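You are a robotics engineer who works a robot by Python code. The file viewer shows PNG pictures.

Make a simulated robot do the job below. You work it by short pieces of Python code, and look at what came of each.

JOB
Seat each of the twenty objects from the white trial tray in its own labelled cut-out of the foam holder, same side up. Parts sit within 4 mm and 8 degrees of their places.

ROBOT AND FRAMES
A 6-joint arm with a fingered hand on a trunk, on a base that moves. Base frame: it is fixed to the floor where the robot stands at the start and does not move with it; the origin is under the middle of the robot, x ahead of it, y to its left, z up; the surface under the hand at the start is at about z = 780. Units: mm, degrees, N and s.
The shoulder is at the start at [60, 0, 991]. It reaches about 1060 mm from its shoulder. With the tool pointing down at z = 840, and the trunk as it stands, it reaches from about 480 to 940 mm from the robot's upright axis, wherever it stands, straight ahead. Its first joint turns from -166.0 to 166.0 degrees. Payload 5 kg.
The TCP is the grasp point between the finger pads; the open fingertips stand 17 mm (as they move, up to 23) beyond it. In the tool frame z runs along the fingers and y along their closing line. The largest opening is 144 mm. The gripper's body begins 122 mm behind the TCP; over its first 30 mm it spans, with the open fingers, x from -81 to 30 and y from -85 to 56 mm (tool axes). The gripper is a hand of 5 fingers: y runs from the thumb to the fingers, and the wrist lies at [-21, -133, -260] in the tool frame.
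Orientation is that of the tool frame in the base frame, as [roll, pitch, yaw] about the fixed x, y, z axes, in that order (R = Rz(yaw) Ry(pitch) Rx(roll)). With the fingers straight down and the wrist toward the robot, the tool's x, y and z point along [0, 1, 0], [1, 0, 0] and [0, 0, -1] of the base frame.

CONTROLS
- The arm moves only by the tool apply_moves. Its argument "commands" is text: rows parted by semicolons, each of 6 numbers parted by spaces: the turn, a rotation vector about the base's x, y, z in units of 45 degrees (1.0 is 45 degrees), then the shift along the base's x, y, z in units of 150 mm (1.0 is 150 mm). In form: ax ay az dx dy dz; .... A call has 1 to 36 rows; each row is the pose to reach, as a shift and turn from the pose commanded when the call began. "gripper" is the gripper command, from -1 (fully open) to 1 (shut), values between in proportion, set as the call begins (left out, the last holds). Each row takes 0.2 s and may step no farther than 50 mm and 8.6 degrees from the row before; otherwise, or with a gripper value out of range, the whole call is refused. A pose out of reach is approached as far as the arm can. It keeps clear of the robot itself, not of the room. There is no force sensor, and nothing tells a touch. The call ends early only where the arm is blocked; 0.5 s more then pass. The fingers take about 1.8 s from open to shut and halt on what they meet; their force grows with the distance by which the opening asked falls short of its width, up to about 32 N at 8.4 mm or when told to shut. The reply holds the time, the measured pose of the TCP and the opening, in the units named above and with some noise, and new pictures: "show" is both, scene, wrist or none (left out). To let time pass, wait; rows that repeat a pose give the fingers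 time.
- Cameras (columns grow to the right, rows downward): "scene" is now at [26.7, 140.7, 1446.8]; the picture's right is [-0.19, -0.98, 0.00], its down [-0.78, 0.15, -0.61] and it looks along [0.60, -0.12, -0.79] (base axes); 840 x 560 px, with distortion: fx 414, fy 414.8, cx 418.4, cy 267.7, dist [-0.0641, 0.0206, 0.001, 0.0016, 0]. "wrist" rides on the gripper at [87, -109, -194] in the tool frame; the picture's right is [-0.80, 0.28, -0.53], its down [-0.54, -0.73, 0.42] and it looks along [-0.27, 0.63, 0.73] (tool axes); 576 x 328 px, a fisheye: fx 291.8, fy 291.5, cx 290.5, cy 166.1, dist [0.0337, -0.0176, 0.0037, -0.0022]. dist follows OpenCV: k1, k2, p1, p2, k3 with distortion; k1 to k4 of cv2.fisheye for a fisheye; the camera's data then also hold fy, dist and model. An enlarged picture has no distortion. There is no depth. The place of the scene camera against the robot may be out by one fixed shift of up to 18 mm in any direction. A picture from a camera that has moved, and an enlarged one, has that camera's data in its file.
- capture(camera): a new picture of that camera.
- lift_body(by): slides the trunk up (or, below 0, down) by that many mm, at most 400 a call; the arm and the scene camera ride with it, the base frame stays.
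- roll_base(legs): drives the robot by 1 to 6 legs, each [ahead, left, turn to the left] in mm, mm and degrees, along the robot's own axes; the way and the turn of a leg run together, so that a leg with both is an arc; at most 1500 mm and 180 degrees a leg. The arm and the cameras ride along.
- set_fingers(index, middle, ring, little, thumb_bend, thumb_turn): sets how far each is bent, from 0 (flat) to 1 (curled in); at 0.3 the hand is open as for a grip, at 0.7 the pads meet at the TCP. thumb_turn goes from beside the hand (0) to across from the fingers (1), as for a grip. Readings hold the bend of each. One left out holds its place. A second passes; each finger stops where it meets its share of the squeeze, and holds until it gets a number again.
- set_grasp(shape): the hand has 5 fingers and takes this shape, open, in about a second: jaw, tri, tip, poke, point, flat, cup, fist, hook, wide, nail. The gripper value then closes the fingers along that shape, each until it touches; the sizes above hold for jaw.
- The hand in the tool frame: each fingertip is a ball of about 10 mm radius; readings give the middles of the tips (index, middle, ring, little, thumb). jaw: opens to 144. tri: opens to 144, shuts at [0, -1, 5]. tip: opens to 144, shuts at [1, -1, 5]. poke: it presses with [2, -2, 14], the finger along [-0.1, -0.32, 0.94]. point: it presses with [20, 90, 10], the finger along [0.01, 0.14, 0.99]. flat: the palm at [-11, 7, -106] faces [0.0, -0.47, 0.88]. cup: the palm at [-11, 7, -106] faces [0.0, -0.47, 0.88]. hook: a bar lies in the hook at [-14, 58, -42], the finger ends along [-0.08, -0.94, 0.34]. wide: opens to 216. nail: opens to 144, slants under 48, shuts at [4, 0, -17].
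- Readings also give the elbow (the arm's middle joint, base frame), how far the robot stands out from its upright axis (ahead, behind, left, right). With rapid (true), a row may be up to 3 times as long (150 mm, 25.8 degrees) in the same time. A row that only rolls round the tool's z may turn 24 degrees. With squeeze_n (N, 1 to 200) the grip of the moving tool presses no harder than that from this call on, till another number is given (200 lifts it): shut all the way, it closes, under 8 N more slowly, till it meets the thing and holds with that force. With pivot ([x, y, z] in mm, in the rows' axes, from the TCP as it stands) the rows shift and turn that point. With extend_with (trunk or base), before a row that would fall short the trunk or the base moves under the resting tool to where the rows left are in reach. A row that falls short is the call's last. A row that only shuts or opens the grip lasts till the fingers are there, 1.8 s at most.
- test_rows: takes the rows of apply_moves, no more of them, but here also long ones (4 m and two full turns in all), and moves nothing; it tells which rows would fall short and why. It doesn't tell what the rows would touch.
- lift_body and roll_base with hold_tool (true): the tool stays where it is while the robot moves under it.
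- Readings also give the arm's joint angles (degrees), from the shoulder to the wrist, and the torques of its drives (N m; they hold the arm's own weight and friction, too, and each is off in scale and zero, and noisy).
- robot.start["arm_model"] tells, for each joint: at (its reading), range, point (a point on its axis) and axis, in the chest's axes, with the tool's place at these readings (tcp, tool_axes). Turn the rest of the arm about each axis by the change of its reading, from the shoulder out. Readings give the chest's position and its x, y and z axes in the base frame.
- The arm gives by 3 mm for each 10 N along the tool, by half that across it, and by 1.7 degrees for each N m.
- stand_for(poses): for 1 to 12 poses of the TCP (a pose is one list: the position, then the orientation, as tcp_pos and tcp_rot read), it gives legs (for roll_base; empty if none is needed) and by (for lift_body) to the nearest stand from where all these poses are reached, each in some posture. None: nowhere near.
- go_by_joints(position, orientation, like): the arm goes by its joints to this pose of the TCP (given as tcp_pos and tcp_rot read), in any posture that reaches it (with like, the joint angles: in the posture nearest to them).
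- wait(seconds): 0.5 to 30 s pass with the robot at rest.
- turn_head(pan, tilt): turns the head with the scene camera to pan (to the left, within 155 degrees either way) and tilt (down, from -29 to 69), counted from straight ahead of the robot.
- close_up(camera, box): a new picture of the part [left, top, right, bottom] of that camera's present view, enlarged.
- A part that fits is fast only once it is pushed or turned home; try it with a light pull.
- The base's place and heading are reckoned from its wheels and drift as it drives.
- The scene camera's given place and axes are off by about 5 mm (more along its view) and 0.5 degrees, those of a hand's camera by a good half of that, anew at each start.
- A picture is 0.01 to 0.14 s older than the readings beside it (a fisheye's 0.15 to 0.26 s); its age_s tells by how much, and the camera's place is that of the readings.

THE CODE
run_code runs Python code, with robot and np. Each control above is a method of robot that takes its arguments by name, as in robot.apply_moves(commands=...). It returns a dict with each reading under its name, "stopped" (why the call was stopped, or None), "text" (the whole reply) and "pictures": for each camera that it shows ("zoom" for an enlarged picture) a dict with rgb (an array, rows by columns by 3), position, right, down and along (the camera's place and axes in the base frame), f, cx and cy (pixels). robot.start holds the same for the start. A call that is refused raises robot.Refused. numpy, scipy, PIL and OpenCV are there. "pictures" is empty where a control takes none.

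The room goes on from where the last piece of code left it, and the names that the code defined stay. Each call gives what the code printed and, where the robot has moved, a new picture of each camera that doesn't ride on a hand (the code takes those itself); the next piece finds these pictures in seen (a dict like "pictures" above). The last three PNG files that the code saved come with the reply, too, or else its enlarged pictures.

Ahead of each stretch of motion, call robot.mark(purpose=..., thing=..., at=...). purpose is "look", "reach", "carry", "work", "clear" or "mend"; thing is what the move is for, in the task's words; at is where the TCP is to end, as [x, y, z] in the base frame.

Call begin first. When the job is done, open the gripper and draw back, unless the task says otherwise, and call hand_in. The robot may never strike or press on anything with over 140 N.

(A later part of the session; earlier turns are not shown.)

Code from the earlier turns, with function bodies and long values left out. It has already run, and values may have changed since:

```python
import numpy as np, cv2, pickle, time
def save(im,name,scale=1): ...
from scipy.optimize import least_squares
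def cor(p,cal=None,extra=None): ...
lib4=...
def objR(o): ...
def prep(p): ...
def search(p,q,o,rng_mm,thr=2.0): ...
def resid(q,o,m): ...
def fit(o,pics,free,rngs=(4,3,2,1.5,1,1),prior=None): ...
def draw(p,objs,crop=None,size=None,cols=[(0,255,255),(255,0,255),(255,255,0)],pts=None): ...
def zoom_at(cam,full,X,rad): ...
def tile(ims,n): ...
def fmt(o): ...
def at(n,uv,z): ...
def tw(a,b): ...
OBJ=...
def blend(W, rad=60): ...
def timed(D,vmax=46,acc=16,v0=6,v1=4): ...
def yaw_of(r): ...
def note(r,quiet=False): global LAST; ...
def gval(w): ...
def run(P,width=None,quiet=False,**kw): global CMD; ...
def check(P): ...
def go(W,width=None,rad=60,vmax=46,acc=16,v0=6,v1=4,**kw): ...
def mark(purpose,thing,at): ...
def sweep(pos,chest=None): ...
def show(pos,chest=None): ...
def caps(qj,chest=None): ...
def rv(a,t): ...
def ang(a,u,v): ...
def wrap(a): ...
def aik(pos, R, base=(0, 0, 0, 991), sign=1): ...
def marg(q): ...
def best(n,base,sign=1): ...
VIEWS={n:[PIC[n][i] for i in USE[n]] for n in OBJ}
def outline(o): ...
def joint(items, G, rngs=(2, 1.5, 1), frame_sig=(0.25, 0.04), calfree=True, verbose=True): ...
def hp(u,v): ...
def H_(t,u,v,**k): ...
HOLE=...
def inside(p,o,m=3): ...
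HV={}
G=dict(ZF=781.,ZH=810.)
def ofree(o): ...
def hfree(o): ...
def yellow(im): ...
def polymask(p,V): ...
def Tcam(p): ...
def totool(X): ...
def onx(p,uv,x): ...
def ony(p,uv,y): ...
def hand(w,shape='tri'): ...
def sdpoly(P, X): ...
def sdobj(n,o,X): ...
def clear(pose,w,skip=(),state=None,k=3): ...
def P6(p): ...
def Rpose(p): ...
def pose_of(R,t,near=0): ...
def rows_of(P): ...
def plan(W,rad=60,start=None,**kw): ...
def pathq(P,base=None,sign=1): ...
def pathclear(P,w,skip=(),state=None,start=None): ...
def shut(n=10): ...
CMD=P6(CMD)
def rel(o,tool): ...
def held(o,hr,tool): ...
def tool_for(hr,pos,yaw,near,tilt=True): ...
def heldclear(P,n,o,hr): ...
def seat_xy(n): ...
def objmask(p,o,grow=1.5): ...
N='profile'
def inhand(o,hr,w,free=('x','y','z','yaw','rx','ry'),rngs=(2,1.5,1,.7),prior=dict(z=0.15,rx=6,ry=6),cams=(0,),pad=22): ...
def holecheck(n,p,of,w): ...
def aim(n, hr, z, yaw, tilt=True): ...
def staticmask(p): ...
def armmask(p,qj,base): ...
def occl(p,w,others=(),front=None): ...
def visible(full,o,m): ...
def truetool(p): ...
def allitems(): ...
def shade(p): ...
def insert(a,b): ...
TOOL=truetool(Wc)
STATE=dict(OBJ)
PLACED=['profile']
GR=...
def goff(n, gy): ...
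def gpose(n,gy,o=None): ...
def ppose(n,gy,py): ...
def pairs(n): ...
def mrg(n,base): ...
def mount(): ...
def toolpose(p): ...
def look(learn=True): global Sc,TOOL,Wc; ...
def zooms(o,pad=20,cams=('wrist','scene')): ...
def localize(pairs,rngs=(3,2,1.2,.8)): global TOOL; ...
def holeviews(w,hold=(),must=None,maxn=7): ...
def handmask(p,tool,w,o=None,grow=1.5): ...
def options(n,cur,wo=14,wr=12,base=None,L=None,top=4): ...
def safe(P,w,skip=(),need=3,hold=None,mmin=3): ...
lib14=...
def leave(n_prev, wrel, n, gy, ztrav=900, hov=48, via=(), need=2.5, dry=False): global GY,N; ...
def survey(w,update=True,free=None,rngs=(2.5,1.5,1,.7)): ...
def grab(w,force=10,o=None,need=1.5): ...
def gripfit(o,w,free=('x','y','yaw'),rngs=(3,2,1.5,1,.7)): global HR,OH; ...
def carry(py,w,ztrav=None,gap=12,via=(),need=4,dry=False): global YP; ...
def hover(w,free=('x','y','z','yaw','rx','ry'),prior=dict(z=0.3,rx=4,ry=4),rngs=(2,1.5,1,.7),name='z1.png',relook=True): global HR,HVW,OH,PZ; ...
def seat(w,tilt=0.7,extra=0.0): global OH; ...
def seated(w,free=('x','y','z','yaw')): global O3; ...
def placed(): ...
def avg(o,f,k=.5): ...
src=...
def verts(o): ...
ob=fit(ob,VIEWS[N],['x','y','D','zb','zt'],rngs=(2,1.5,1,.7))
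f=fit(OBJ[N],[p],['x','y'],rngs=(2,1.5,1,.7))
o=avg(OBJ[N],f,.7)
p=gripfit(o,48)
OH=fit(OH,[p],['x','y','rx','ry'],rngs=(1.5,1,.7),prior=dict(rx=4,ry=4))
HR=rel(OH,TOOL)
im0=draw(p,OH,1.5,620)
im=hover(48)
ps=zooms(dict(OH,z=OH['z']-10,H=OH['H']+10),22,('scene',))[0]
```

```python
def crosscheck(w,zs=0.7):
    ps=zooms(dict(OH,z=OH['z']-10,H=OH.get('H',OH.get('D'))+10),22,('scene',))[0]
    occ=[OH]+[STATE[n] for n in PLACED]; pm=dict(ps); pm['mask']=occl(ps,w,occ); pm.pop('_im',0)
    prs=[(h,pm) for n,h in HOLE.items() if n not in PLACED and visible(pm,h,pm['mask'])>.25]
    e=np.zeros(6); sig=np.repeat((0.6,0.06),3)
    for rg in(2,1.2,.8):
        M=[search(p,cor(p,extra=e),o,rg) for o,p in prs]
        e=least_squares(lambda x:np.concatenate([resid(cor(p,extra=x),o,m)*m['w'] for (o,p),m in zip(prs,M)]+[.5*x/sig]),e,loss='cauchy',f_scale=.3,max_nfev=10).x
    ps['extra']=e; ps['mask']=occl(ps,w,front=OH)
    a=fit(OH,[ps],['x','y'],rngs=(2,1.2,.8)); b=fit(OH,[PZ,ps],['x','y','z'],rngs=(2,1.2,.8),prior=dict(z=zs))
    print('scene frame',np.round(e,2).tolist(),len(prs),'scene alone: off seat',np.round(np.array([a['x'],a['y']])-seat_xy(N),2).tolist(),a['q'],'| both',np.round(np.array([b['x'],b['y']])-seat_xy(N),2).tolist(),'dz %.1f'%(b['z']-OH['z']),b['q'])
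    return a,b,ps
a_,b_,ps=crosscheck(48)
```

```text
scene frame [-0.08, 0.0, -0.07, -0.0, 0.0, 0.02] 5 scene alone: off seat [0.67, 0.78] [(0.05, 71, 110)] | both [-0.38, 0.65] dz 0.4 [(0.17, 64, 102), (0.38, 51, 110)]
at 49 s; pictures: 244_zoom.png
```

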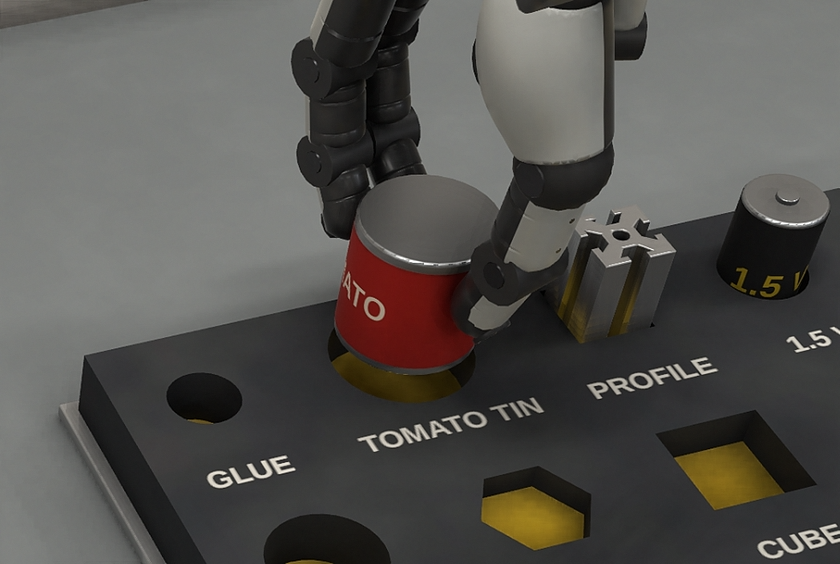

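```python
def merge(a,k=.5):
    global OH,HR
    OH=dict(OH,x=OH['x']+(a['x']-OH['x'])*k,y=OH['y']+(a['y']-OH['y'])*k); HR=rel(OH,TOOL)
merge(a_)
for n,p in HVW.items(): HV[n].append(p)
seat(48); ok,im=seated(48); ims=[im]
if ok:
    placed(); print(options('spool',CMD[3],L=[(a,b) for a in(45,52,60,67,75,-30,-20) for b in(-60,-30,-15,0,7)]))
save(np.hstack(ims),'z1.png')
```

```text
shift [-0.4 -0.7 -7.9 -0.1  0.1 -0.3] to fall 0.4 [('profile', 33.2), ('dbat', 90.2), ('wall', 208.1)]
t 51.1 stop None cmd [ 696.2 -225.8  834.8   15.     0.1   -0.3] tcp [697.1, -227.0, 834.3] [-179.9, 0.0, 104.7] w 46.4 q [28.7, 30.4, 0.0, 90.9, 30.8, 44.1, -84.2] chest [1.3, -0.3, 991.2]
   tips [[11.2, 32.9, 4.7], [-12.8, 31.6, 4.6], [0.3, -35.8, 3.9]] bend [0.57, 0.58, 1.0, 1.0, 0.57, 1.0]
raw tool-cmd [1.1, -0.1, -0.4, -0.2, 0.0, 0.3] 
located tool-cmd [0.3, 0.97, 2.8, -0.19, -0.06, 0.03] [(0.03, 36), (0.07, 36)]
pred x=696.2 y=-223.5 D=54.5 H=50.0 z=795.7 zb=3.3 zt=2.9 front=1.0 rx=-0.1 ry=0.2 yaw=44.7 nobot=1.0 noside=1.0 
fit  x=695.5 y=-224.2 D=54.5 H=50.0 z=795.7 zb=3.3 zt=2.9 front=1.0 rx=-0.1 ry=0.2 yaw=44.7 nobot=1.0 noside=1.0 [(0.09, 17, 32)]
below foam top 17.7 of 21.0 off seat [-0.2  0.3]
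   spool (60, -30, 20, 22, ('rim', 12.2), ('dbat', 89.6))
   spool (60, -60, 20, 24, ('rim', 12.2), ('dbat', 68.2))
   spool (67, -30, 12, 22, ('rim', 16.7), ('dbat', 89.6))
   spool (60, -15, 20, 11, ('rim', 12.2), ('dbat', 102.7))
(60, -30)
at 51 s; pictures: scene, z1.png
```

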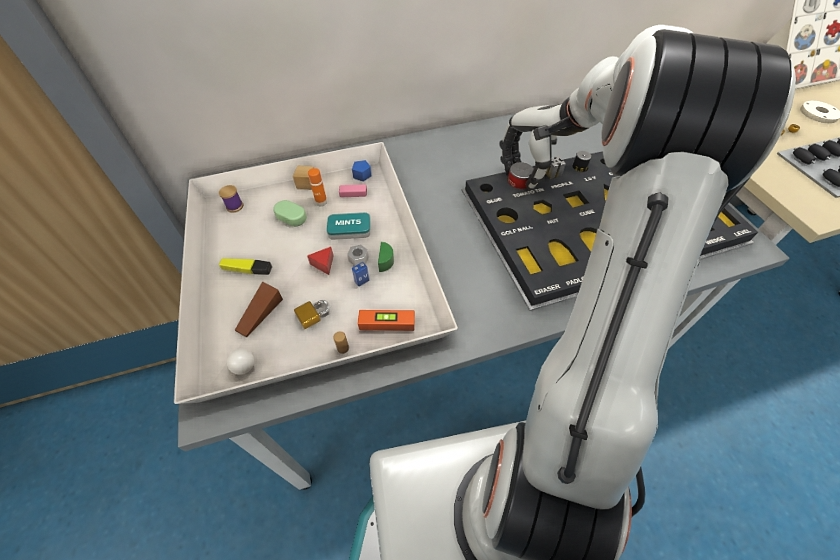

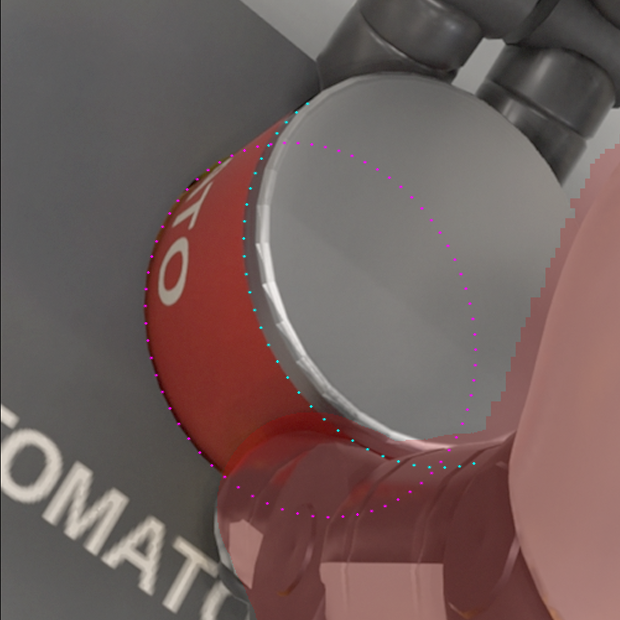

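```python
def soft(P,prev):
    P=np.array(P); a=P[-2] if len(P)>1 else prev
    return np.vstack([P[:-1],a+(P[-1]-a)*.9,P[-1]])
def plan(W,rad=60,start=None,tail=True,**kw):
    s=CMD if start is None else P6(start); P=timed(blend([s]+[P6(w) for w in W],rad),**kw)
    return soft(P,s) if tail else P
exec(lib14[lib14.index('def seat('):lib14.index('def seated')].replace("; run(P)","; run(soft(P,CMD))"))
leave('tomato',66,'spool',60,ztrav=905); look()
o=OBJ[N]; p=zooms(o,18,('wrist',))[0]; p['mask']=occl(p,66,front=o); VIEWS[N].append(p); print(fmt(o))
save(np.hstack([draw(shade(q_),o,1.4,600) for q_ in VIEWS[N]]),'z1.png')
```

```text
path: rows 20 margin 22 step 10 [('tomato', 5.3), ('glue', 18.4), ('spool', 31.5)] [] every row is in reach
t 57.9 stop None cmd [772.4 425.6 869.1  60.    0.    0. ] tcp [774.8, 425.4, 869.0] [-180.0, -0.1, 150.1] w 65.7 q [-24.1, 56.6, 0.0, 41.9, 9.5, 62.2, -63.3] chest [1.3, 2.1, 991.0]
   tips [[12.6, 43.2, 5.6], [-13.1, 42.5, 4.7], [0.3, -45.0, 4.3]] bend [0.52, 0.52, 0.95, 0.96, 0.52, 1.0]
raw tool-cmd [2.7, -0.1, -0.4, 0.1, -0.0, 0.1] 
x=773.1 y=426.9 D=42.7 H=43.6 z=784.1 noside=1.0
at 58 s; pictures: scene, z1.png
```

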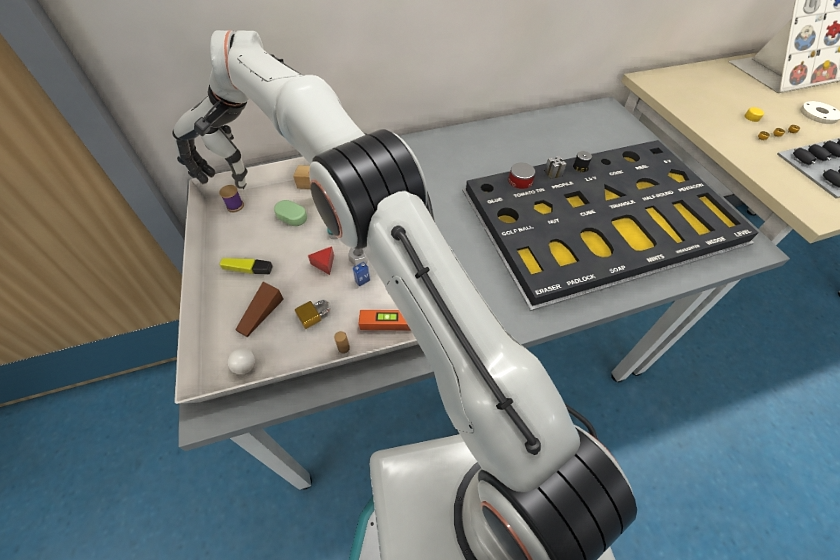

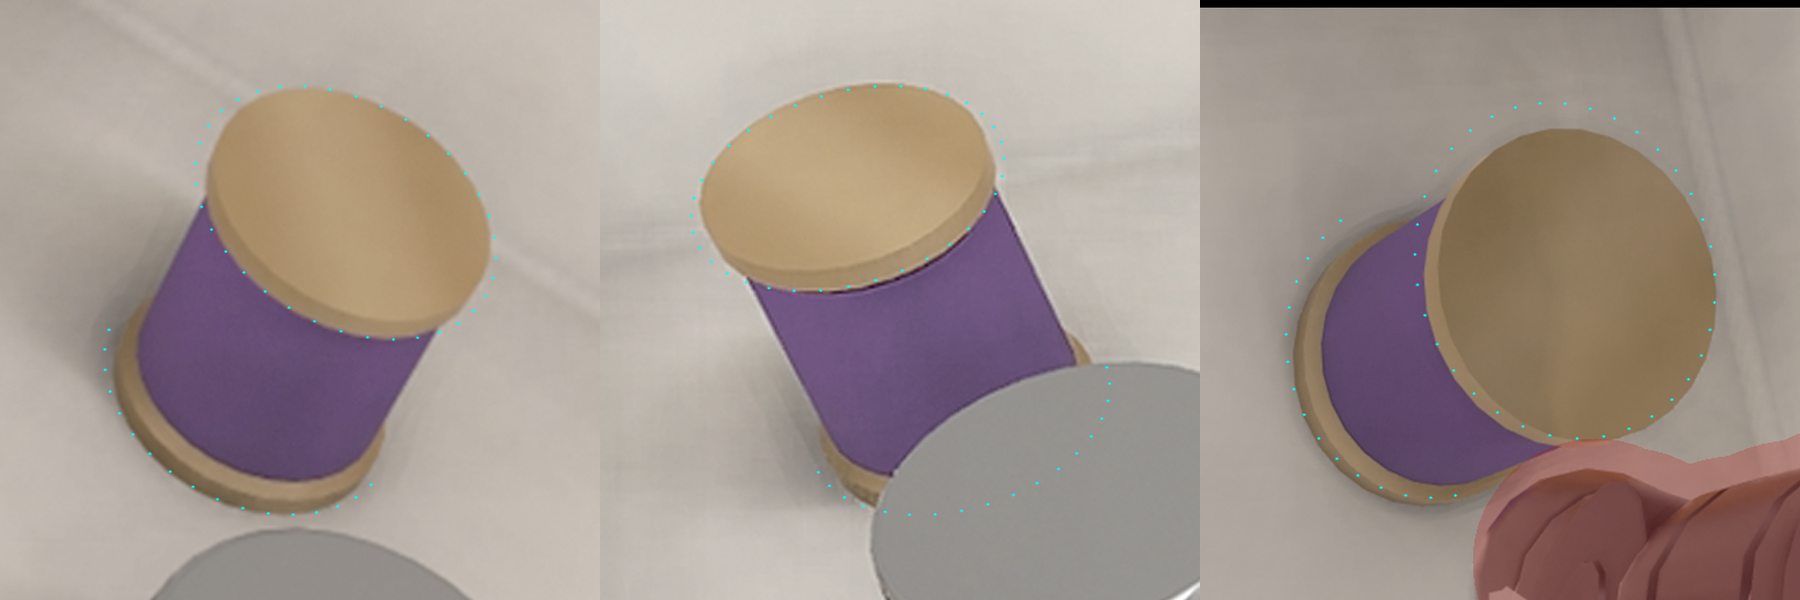

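```python
src=lib4[lib4.index('def edge_ids'):lib4.index('def prep')].replace("if not(o.get('sil') and fr[i]): add(i,0,j,0)","if fr[i] and 'zf' in o: add(i,2,j,2)\n        elif not(o.get('sil') and fr[i]) and not(o.get('front') and not fr[i]): add(i,0,j,0)").replace("V=(T,B);","V=(T,B,T);").replace("V=np.array(verts(o));","T,B=verts(o); V=np.array([T,B,T-o.get('zf',0)*objR(o)[:,2]]);")
exec(src)
ps=zooms(o,18,('scene',))[0]
ob=dict(o,D=39.5,H=46,zf=3.5,x=773,y=426.5)
ob=fit(ob,[VIEWS[N][0],ps],['x','y','D','H','zf'],rngs=(2,1.5,1,.7)); print(fmt(ob))
f=fit(ob,[p],['x','y'],rngs=(2.5,1.5,1,.7)); print(fmt(f))
f2=fit(f,[p],['x','y','D','H','zf'],rngs=(1.5,1,.7)); print(fmt(f2))
save(np.hstack([draw(shade(q_),oo,1.4,600) for q_,oo in zip([VIEWS[N][0],ps,p],[ob,ob,f2])]),'z1.png')
```

```text
x=771.1 y=426.3 D=39.2 H=47.3 z=784.1 noside=1.0 zf=3.7 [(0.13, 53, 53), (0.15, 53, 54)]
x=772.3 y=424.0 D=39.2 H=47.3 z=784.1 noside=1.0 zf=3.7 [(0.06, 50, 52)]
x=772.0 y=423.9 D=38.8 H=48.1 z=784.1 noside=1.0 zf=4.2 [(0.03, 50, 52)]
at 58 s; pictures: z1.png
```

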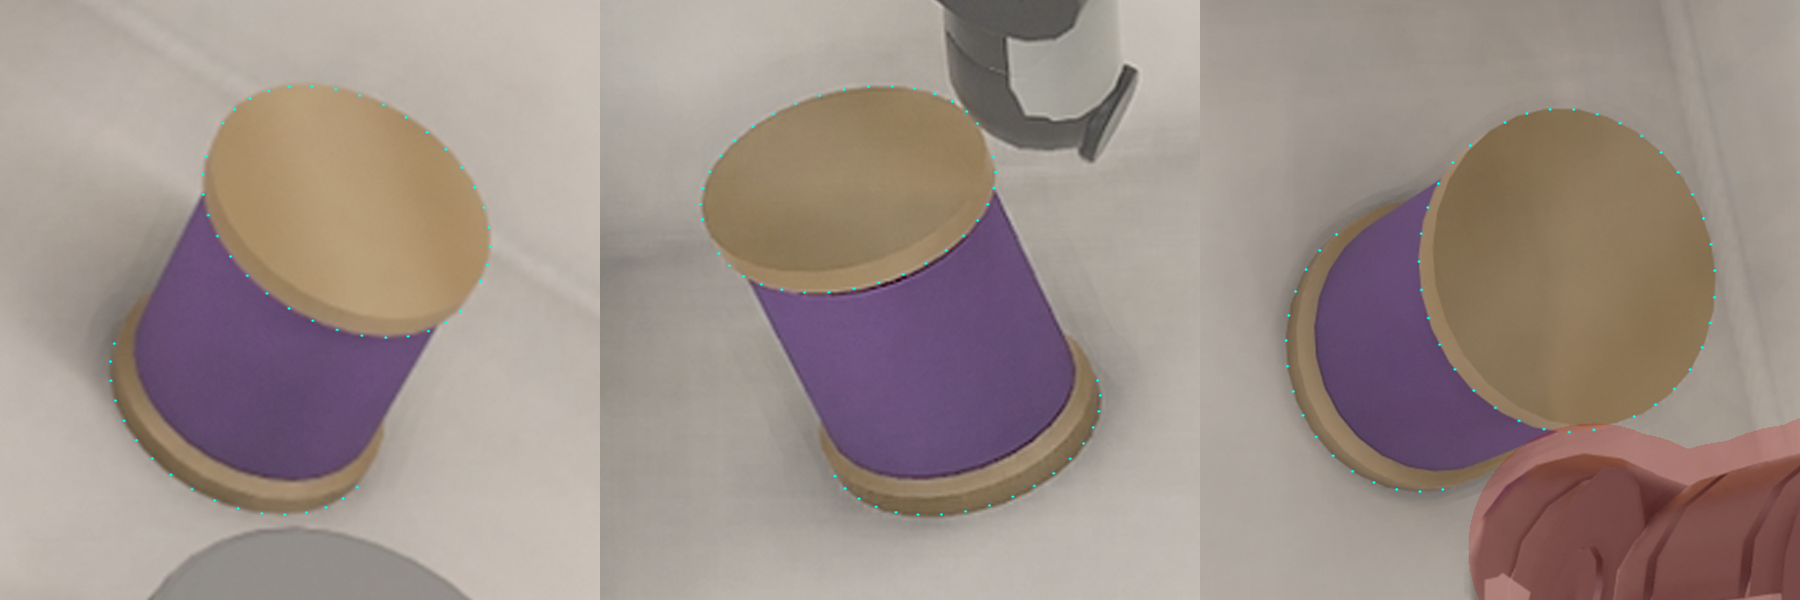

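```python
OBJ[N].update(D=38.9,H=48,zf=4.1,x=771.2,y=426); GR['spool']=(33,39)
def incmd(f): return dict(f,x=f['x']-(TOOL-CMD)[0],y=f['y']-(TOOL-CMD)[1])
o=avg(OBJ[N],incmd(f2),.8); grab(54,10,o)
def grip2(o,w,lim=3,tilt=True):
    global OH,HR
    p=gripfit(o,w)
    if tilt:
        OH=fit(OH,[p],['x','y','rx','ry']+([] if o['t']=='cyl' else ['yaw']),rngs=(1.5,1,.7),prior=dict(rx=3,ry=3)); HR=rel(OH,TOOL); print(fmt(OH))
    im0=draw(p,OH,1.5,620); save(im0,'z1.png')
    assert OH['q'][0][0]<.3 and max(abs(OH.get('rx',0)),abs(OH.get('ry',0)))<lim
    return im0
im0=grip2(o,30)
carry(-15,30,ztrav=886)
def hover2(w,im0,cross=True,**k):
    global A_
    im=hover(w,**k); ims=[im0,im]; A_=None
    if cross:
        m=occl(Sc,w,front=OH); v=visible(Sc,OH,m); print('scene sees %.2f'%v)
        if v>.3: A_,b_,ps=crosscheck(w); ims.append(draw(shade(ps),[OH,HOLE[N]],1.35,620))
    save(np.hstack(ims),'z1.png')
hover2(30,im0)
```

```text
path: rows 4 margin 22 step 3 [('rim', 14.6), ('wall', 47.0), ('soap', 52.1)] [] every row is in reach
own clearance [('spool', 7.6), ('rim', 14.6), ('wall', 48.6)]
t 60.8 stop None cmd [770.3 423.  822.6  60.    0.    0. ] tcp [769.8, 423.1, 821.8] [-179.9, -0.1, 150.1] w 28.4 q [-24.1, 57.0, 0.0, 47.8, 13.8, 55.6, -65.1] chest [1.3, 2.2, 990.9]
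   tips [[11.8, 23.9, 5.1], [-13.3, 23.6, 4.6], [0.2, -24.8, 4.5]] bend [0.63, 0.62, 0.98, 0.99, 0.62, 1.0]
raw tool-cmd [-0.1, 0.9, -0.4, 0.1, -0.0, 0.1] 
in grip x=772.1 y=424.2 D=38.9 H=48.0 z=784.1 noside=1.0 zf=4.1 [(0.08, 28, 52)] tool frame [-1.1  1.7 38.3]
x=771.8 y=423.7 D=38.9 H=48.0 z=784.1 noside=1.0 zf=4.1 rx=-0.8 ry=0.4 [(0.05, 34, 53)]
path: rows 27 margin 10 step 12 [('rim', 20.1), ('glue', 37.2), ('wall', 48.6)] [('glue', 13.6), ('rim', 35.9), ('dbat', 36.3)] every row is in reach
t 67.2 stop None cmd [ 731.1 -523.1  863.7  -14.9    0.     0. ] tcp [731.4, -522.6, 862.7] [-179.9, 0.0, 75.0] w 27.4 q [43.5, 59.9, 0.0, 36.9, 5.3, 60.3, -53.4] chest [0.7, -1.6, 991.2]
   tips [[11.9, 22.4, 5.3], [-12.5, 24.8, 4.6], [1.9, -23.4, 4.2]] bend [0.63, 0.62, 1.0, 1.0, 0.63, 1.0]
raw tool-cmd [0.1, 0.4, -0.9, -0.0, -0.1, -0.1] 
['spool', 'cork']
located tool-cmd [-0.46, -1.29, 0.01, -0.04, -0.06, -0.06] [(0.04, 16), (0.02, 36)]
pred x=731.4 y=-525.9 D=38.9 H=48.0 z=825.3 noside=1.0 zf=4.1 rx=0.1 ry=0.8 yaw=-75.0 
fit  x=729.3 y=-526.6 D=38.9 H=48.0 z=825.3 noside=1.0 zf=4.1 rx=-0.5 ry=0.4 yaw=-75.0 [(0.06, 32, 52)]
off seat [-2.5 -2.1] yaw -0.0 gap 12.0
scene sees 0.56
scene frame [0.03, -0.11, 0.04, -0.0, -0.01, 0.02] 3 scene alone: off seat [-1.62, -2.49] [(0.51, 14, 54)] | both [-2.47, -2.12] dz -0.1 [(0.07, 32, 52), (0.49, 14, 54)]
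at 67 s; pictures: scene, z1.png
```

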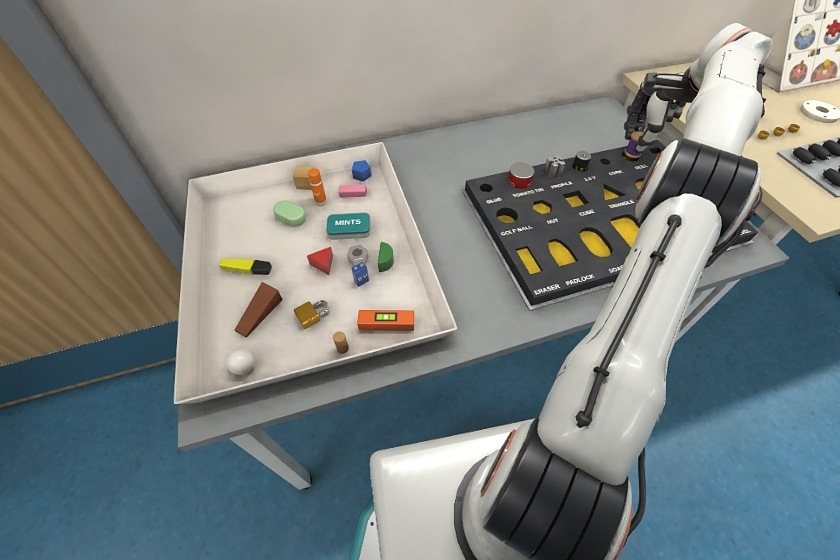

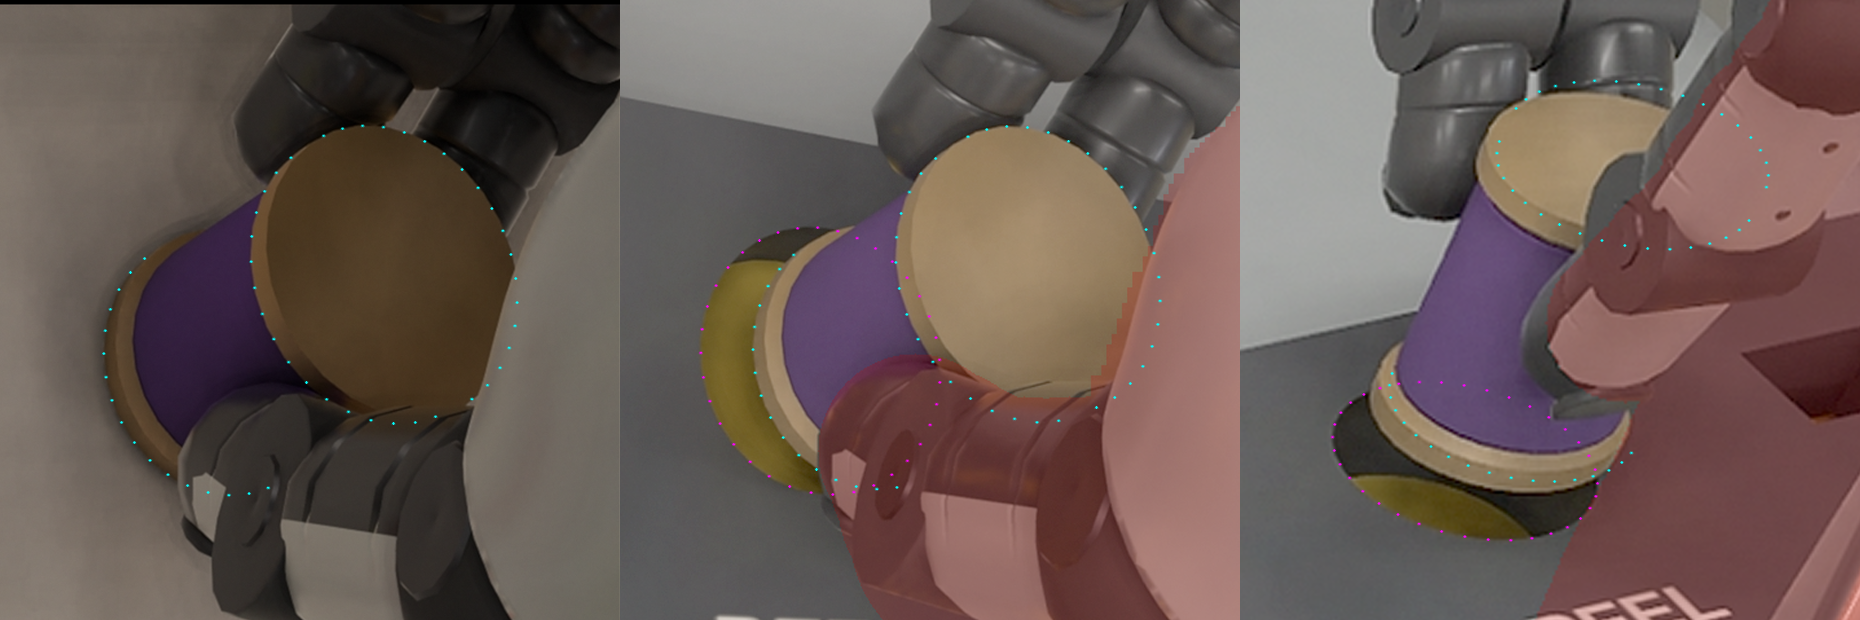

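```python
print(Wc['position'],[p['position'] for p in HVW.values()],PZ['position'],Sc['position'])
HR0=HR
im=hover(30); print(Wc['position'],PZ['position'])
ps=zooms(dict(OH,z=OH['z']-10,H=OH['H']+10),22,('scene',))[0]; ps['mask']=occl(ps,30,front=OH)
a=fit(dict(OH,y=OH['y']+2),[ps],['x','y'],rngs=(3,2,1.2,.8)); print(fmt(a),seat_xy(N))
b=fit(a,[PZ,ps],['x','y','z'],rngs=(4,3,2,1.2,.8),prior=dict(z=10)); print(fmt(b))
save(np.hstack([im,draw(shade(ps),[a,HOLE[N]],1.35,620),draw(shade(ps),[b,HOLE[N]],1.35,620)]),'z1.png')
```

```text
[ 647.3 -410.4 1055.9] [array([ 647.3, -410.4, 1055.9]), array([ 647.3, -410.4, 1055.9])] [ 647.3 -410.4 1055.9] [  28.3  137.6 1447.1]
raw tool-cmd [0.1, 0.4, -0.9, -0.0, -0.1, -0.1] 
['spool', 'cork']
located tool-cmd [-0.45, -1.29, 0.04, -0.05, -0.06, -0.05] [(0.04, 17), (0.03, 36)]
pred x=729.3 y=-526.6 D=38.9 H=48.0 z=825.3 noside=1.0 zf=4.1 rx=-0.5 ry=0.4 yaw=-75.1 
fit  x=729.3 y=-526.6 D=38.9 H=48.0 z=825.3 noside=1.0 zf=4.1 rx=-0.5 ry=0.4 yaw=-75.1 [(0.07, 32, 52)]
off seat [-2.5 -2.1] yaw -0.1 gap 12.0
[ 647.3 -410.4 1055.9] [ 647.3 -410.4 1055.9]
x=727.5 y=-522.3 D=38.9 H=48.0 z=825.3 noside=1.0 zf=4.1 rx=-0.5 ry=0.4 yaw=-75.1 [(0.05, 38, 54)] [ 731.8 -524.5]
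x=733.3 y=-527.6 D=38.9 H=48.0 z=820.4 noside=1.0 zf=4.1 rx=-0.5 ry=0.4 yaw=-75.1 [(0.32, 19, 53), (0.2, 38, 54)]
at 67 s; pictures: z1.png
```

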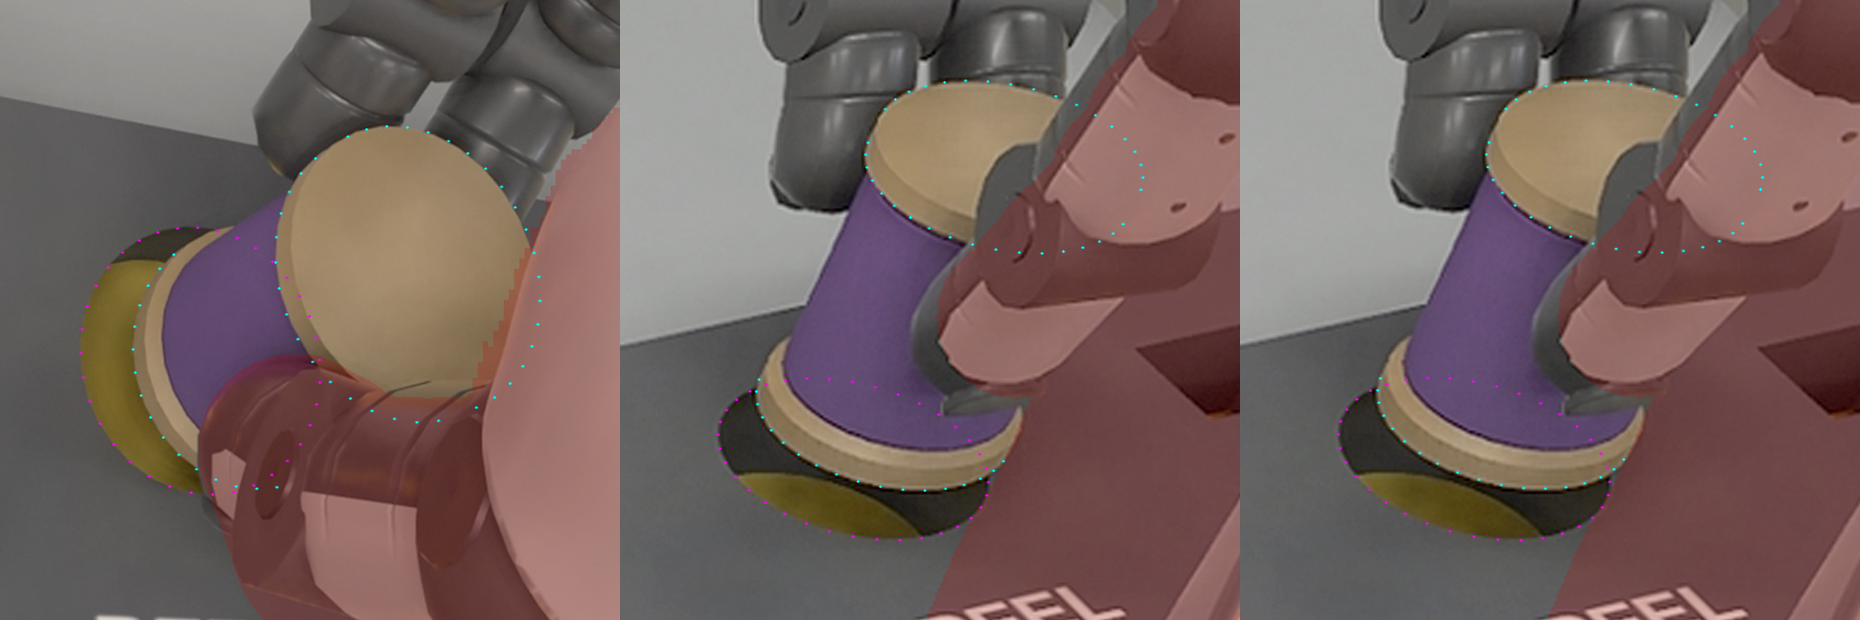

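```python
old=(PZ,ps,OH)
note(robot.wait(seconds=0.5))
im=hover(30)
ps=zooms(dict(OH,z=OH['z']-10,H=OH['H']+10),22,('scene',))[0]; ps['mask']=occl(ps,30,front=OH)
a=fit(a,[ps],['x','y'],rngs=(3,2,1.2,.8)); print(fmt(a),seat_xy(N))
b=fit(a,[PZ,ps],['x','y','z'],rngs=(4,3,2,1.2,.8),prior=dict(z=10)); print(fmt(b))
c=fit(OH,[PZ],['x','y','z','rx','ry'],rngs=(1.5,1,.7),prior=dict(z=10)); print(fmt(c))
save(np.hstack([im,draw(shade(ps),[OH,HOLE[N]],1.35,620)]),'z1.png')
import glob; print(sorted(glob.glob('*_zoom*'))[-14:])
```

```text
t 67.7 stop None cmd [ 731.1 -523.1  863.7  -14.9    0.     0. ] tcp [730.8, -522.7, 862.7] [-179.9, 0.0, 75.0] w 27.4 q [43.5, 59.6, 0.0, 37.4, 5.5, 60.1, -53.5] chest [0.7, -1.7, 991.3]
   tips [[11.9, 22.4, 5.3], [-12.5, 24.8, 4.6], [1.9, -23.4, 4.2]] bend [0.63, 0.62, 1.0, 1.0, 0.63, 1.0]
raw tool-cmd [-0.5, 0.1, -0.3, -0.0, -0.0, -0.0] 
['spool', 'cork']
located tool-cmd [0.07, 0.8, -0.51, -0.03, 0.01, -0.03] [(0.04, 15), (0.02, 36)]
pred x=729.8 y=-524.5 D=38.9 H=48.0 z=824.8 noside=1.0 zf=4.1 rx=-0.4 ry=0.4 yaw=-75.0 
fit  x=729.8 y=-524.5 D=38.9 H=48.0 z=824.7 noside=1.0 zf=4.1 rx=-0.4 ry=0.3 yaw=-75.0 [(0.07, 32, 52)]
off seat [-2.   0.1] yaw -0.0 gap 11.4
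x=727.3 y=-522.4 D=38.9 H=48.0 z=825.3 noside=1.0 zf=4.1 rx=-0.5 ry=0.4 yaw=-75.1 [(0.07, 36, 54)] [ 731.8 -524.5]
x=730.9 y=-525.6 D=38.9 H=48.0 z=822.3 noside=1.0 zf=4.1 rx=-0.5 ry=0.4 yaw=-75.1 [(0.13, 32, 52), (0.09, 37, 54)]
x=730.5 y=-525.2 D=38.9 H=48.0 z=822.9 noside=1.0 zf=4.1 rx=-0.2 ry=0.8 yaw=-75.0 [(0.01, 32, 53)]
[]
at 68 s; pictures: scene, z1.png
```

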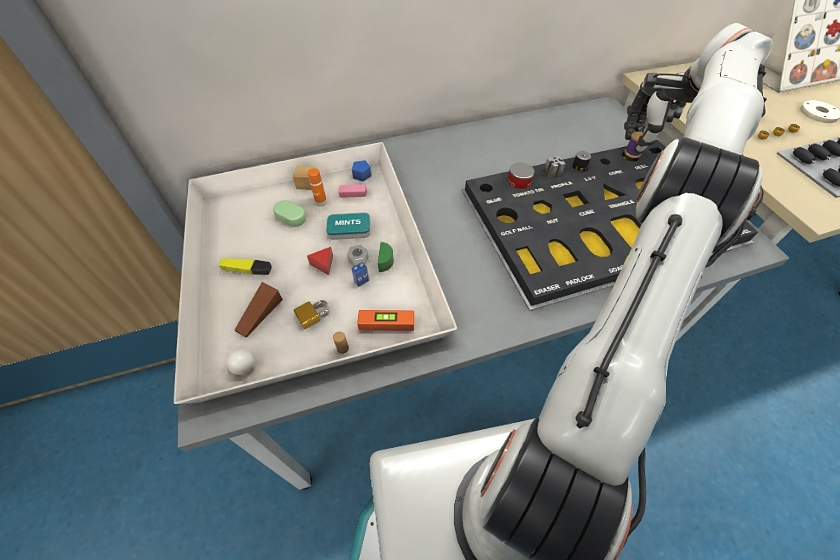

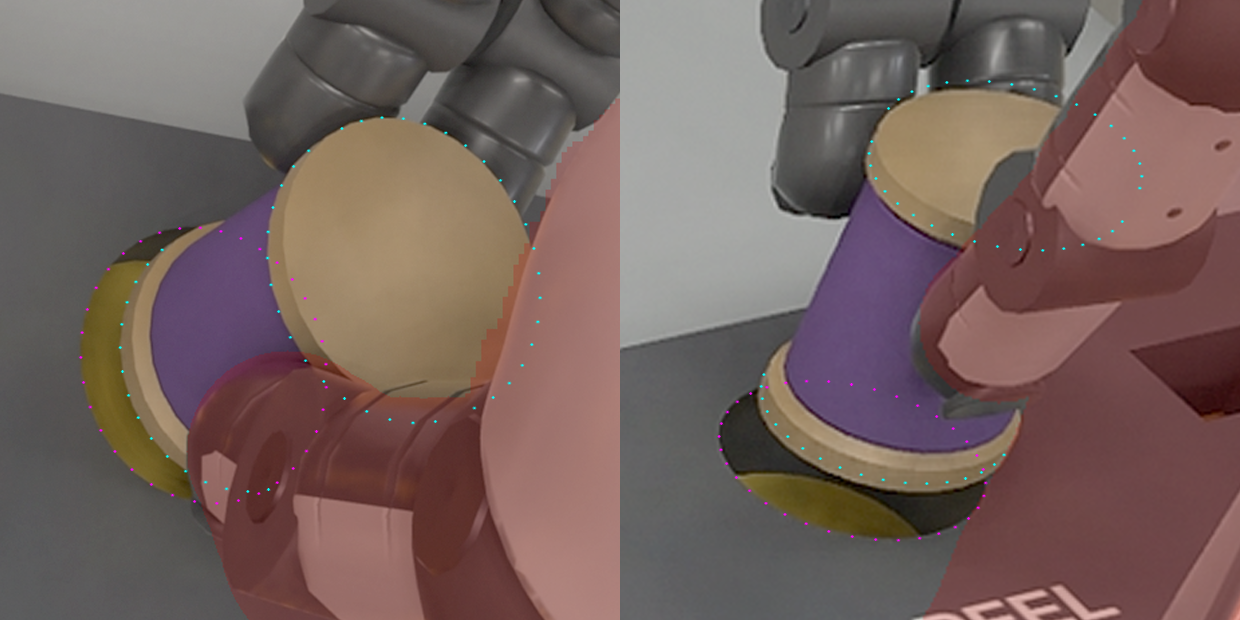

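```python
OH=dict(c,x=(b['x']+c['x'])/2,y=(b['y']+c['y'])/2,z=(b['z']+c['z'])/2); HR=rel(OH,TOOL)
for n,p in HVW.items(): HV[n].append(p)
def soft2(P,prev):
    P=np.array(P); k=len(P)-2
    if k<0: a=prev; head=[]
    else:
        if k>0 and np.linalg.norm((P[k-1]-P[-1])[:3])<34: k-=1
        a=P[k]; head=list(P[:k+1])
    return np.array(head+[a+(P[-1]-a)*f for f in(.52,.8,.93,.985,1)])
def plan(W,rad=60,start=None,tail=1,**kw):
    s=CMD if start is None else P6(start); P=timed(blend([s]+[P6(w) for w in W],rad),**kw)
    return soft2(P,s) if tail==2 else soft(P,s) if tail else P
exec(lib14[lib14.index('def carry('):lib14.index('def hover')].replace("+[40])","+[40],tail=2)"))
seat(30); ok,im=seated(30); ims=[im]; save(im,'z1.png')
if ok:
    placed(); leave('spool',52,'ball',-65,ztrav=900); f,p=survey(52); ims.append(draw(p,f,1.5,620))
save(np.hstack(ims),'z1.png')
```

```text
shift [ 0.7  1.  -5.4 -0.   0.1 -0.6] to fall 0.4 [('dbat', 100.9), ('profile', 171.7), ('wall', 220.7)]
t 69.2 stop None cmd [ 731.8 -522.1  835.1  -14.9    0.1   -0.6] tcp [732.2, -520.1, 834.9] [179.6, -0.1, 75.0] w 27.4 q [43.5, 59.9, 0.0, 41.0, 8.5, 55.5, -54.1] chest [0.8, -1.8, 991.2]
   tips [[11.9, 22.4, 5.3], [-12.8, 25.0, 4.9], [0.1, -24.2, 4.4]] bend [0.63, 0.62, 1.0, 1.0, 0.63, 1.0]
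raw tool-cmd [0.2, 0.1, -0.6, -0.1, -0.2, 0.1] 
located tool-cmd [0.55, 1.43, 2.16, -0.08, -0.13, 0.05] [(0.03, 36)]
pred x=732.2 y=-523.8 D=38.9 H=48.0 z=796.7 noside=1.0 zf=4.1 rx=-0.2 ry=0.3 yaw=-75.1 nobot=1.0 
fit  x=732.1 y=-523.7 D=38.9 H=48.0 z=796.7 noside=1.0 zf=4.1 rx=-0.2 ry=0.3 yaw=-75.1 nobot=1.0 [(0.02, 20, 36)]
below foam top 16.6 of 19.5 off seat [0.3 0.9]
path: rows 26 margin 12 step 16 [('spool', 6.8), ('ball', 30.4), ('dbat', 34.4)] [] every row is in reach
t 77.3 stop None cmd [364.2 380.  861.1 -65.    0.    0. ] tcp [364.7, 379.7, 861.7] [-180.0, 0.2, 25.1] w 51.6 q [-65.0, 22.2, 0.0, 99.3, -59.5, 102.4, 107.0] chest [1.0, 2.4, 990.5]
   tips [[13.2, 36.2, 5.4], [-12.9, 36.2, 7.1], [0.2, -38.4, 5.0]] bend [0.56, 0.56, 0.95, 0.96, 0.56, 1.0]
raw tool-cmd [-0.2, -0.9, 0.1, 0.3, -0.1, 0.0] 
map  x=364.8 y=378.8 D=42.6 z=784.1 
seen x=366.1 y=377.9 D=42.6 z=784.1 [(0.13, 47, 60)]
at 77 s; pictures: scene, z1.png
```

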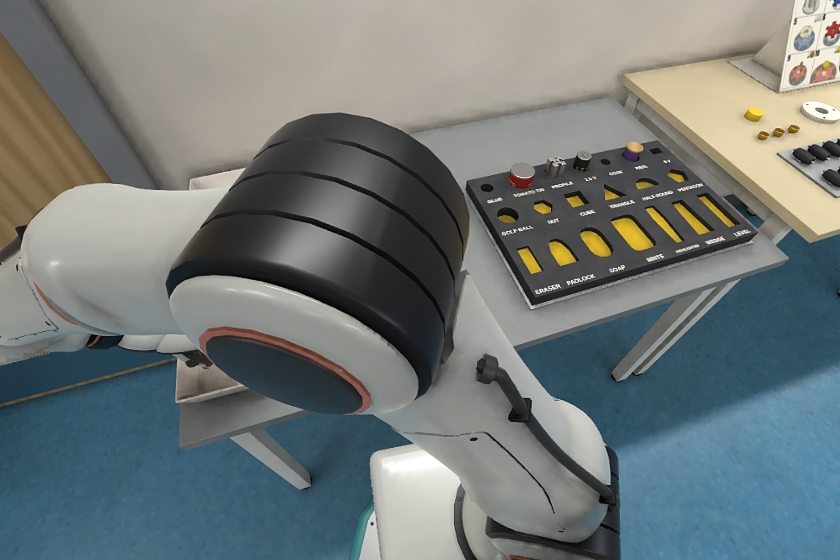

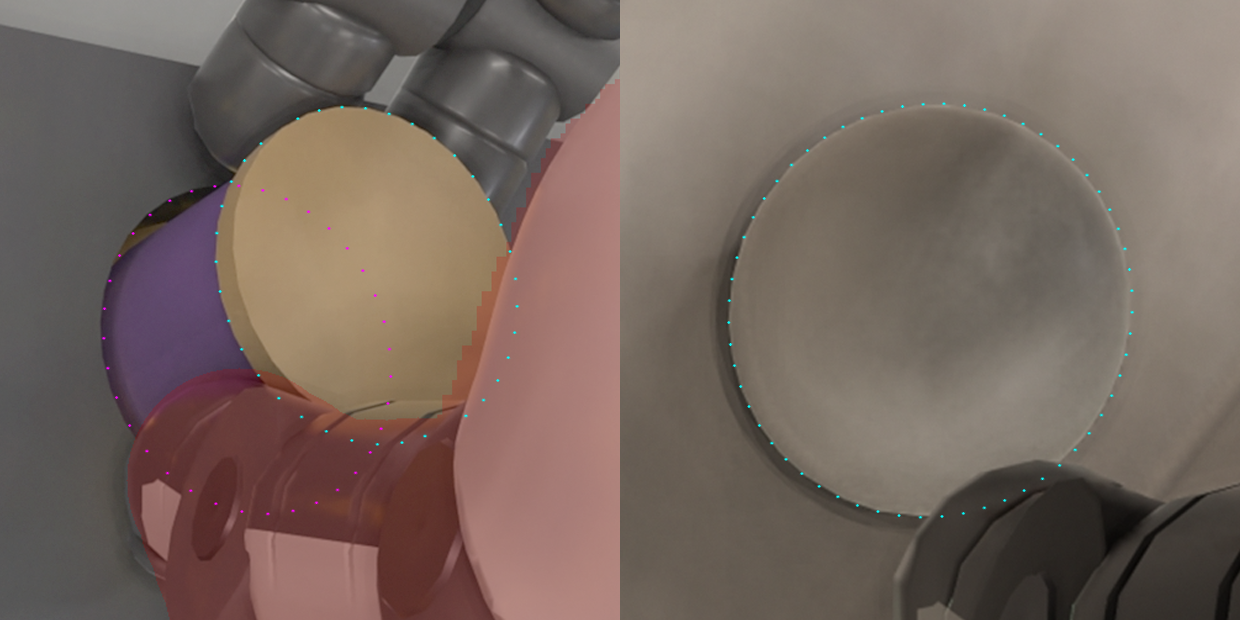

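```python
def allitems(): return [(o,ofree(o) if n not in('tomato','spool') else ['x','y'],[p for p in VIEWS[n]],{'z':'ZF'}) for n,o in OBJ.items() if n not in('profile','tomato','spool')]+[(o,hfree(o),HV[n],{'z':'ZH'}) for n,o in HOLE.items()]
for L in list(VIEWS.values())+list(HV.values()):
    for q_ in L:
        if q_['cam']=='wrist': q_['fsig']=(1.2,0.15)
joint(allitems(),G,rngs=(1.2,1,.7),verbose=1)
for n in OBJ:
    if n not in PLACED: STATE[n]=OBJ[n]
print(fmt(OBJ['ball']),fmt(HOLE['ball']))
o=avg(OBJ[N],incmd(f),.35); GR['ball']=(20.5,42.6); grab(58,8,o)
im0=grip2(o,36,tilt=False)
carry(-65,36,ztrav=862)
hover2(36,im0,prior=dict(z=1))
```

```text
median |r| 0.081 {'ZF': (784.39, np.float64(2.06)), 'ZH': (813.49, np.float64(2.04))}
scene [1.14, 7.9, 1.81, -0.12, -0.11, 0.25] +- [1.21, 1.48, 1.91, 0.05, 0.07, 0.07]
wrist [0.84, 1.66, -0.77, 0.28, 0.14, 0.2] +- [1.18, 1.0, 1.53, 0.08, 0.08, 0.08]
x=365.2 y=378.5 D=42.5 z=784.4  x=595.1 y=-161.0 z=813.5 H=0.0 hole=1.0 yaw=6.7 D=45.6 
path: rows 4 margin 46 step 4 [('rim', 18.8), ('wedge', 33.0), ('padlock', 51.2)] [] every row is in reach
own clearance [('ball', 8.0), ('rim', 18.8), ('wall', 477.4)]
t 79.9 stop None cmd [365.  379.6 810.4 -65.    0.    0. ] tcp [364.3, 380.6, 810.7] [179.9, 0.2, 25.1] w 36.3 q [-64.9, 26.3, 0.0, 101.2, -56.8, 95.2, 113.0] chest [1.0, 2.6, 990.5]
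   tips [[11.9, 28.0, 5.5], [-13.3, 28.1, 5.9], [0.0, -28.9, 3.1]] bend [0.6, 0.6, 0.96, 0.97, 0.6, 1.0]
raw tool-cmd [1.1, 0.7, -0.5, 0.2, -0.1, 0.0] 
in grip x=365.4 y=380.5 D=42.5 z=784.4 [(0.07, 40, 60)] tool frame [ 0.3 -0.6 25.8]
path: rows 21 margin 23 step 6 [('rim', 22.0), ('wedge', 32.9), ('tomato', 40.0)] [('rim', 20.8), ('v9', 32.3), ('wedge', 34.8)] every row is in reach
t 84.7 stop None cmd [ 595.1 -161.7  851.3  -64.9    0.     0. ] tcp [595.9, -161.9, 850.8] [-180.0, 0.2, 25.1] w 34.4 q [6.3, 12.0, 0.0, 115.3, -62.2, 49.9, 79.7] chest [1.7, 0.0, 990.4]
   tips [[12.3, 27.8, 5.2], [-13.3, 28.1, 5.9], [0.0, -28.9, 3.1]] bend [0.6, 0.6, 1.0, 1.0, 0.61, 1.0]
raw tool-cmd [1.7, -0.6, 0.3, 0.0, 0.0, 0.1] 
['ball', 'glue', 'pentagon']
located tool-cmd [0.02, -0.79, -0.04, 0.03, -0.09, 0.12] [(0.04, 15), (0.04, 36), (0.03, 35)]
pred x=595.1 y=-161.8 D=42.5 z=825.4 yaw=0.0 rx=-0.0 ry=0.1 
fit  x=595.5 y=-162.3 D=42.5 z=825.3 yaw=0.0 rx=-0.0 ry=0.1 [(0.04, 41, 60)]
off seat [ 0.4 -1.3] yaw 0.0 gap 11.8
scene sees 0.68
scene frame [-0.07, 0.02, 0.01, 0.0, -0.0, 0.01] 4 scene alone: off seat [-0.64, -1.42] [(0.03, 41, 60)] | both [0.28, -1.96] dz -0.9 [(0.05, 42, 60), (0.04, 41, 60)]
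at 85 s; pictures: scene, z1.png
```

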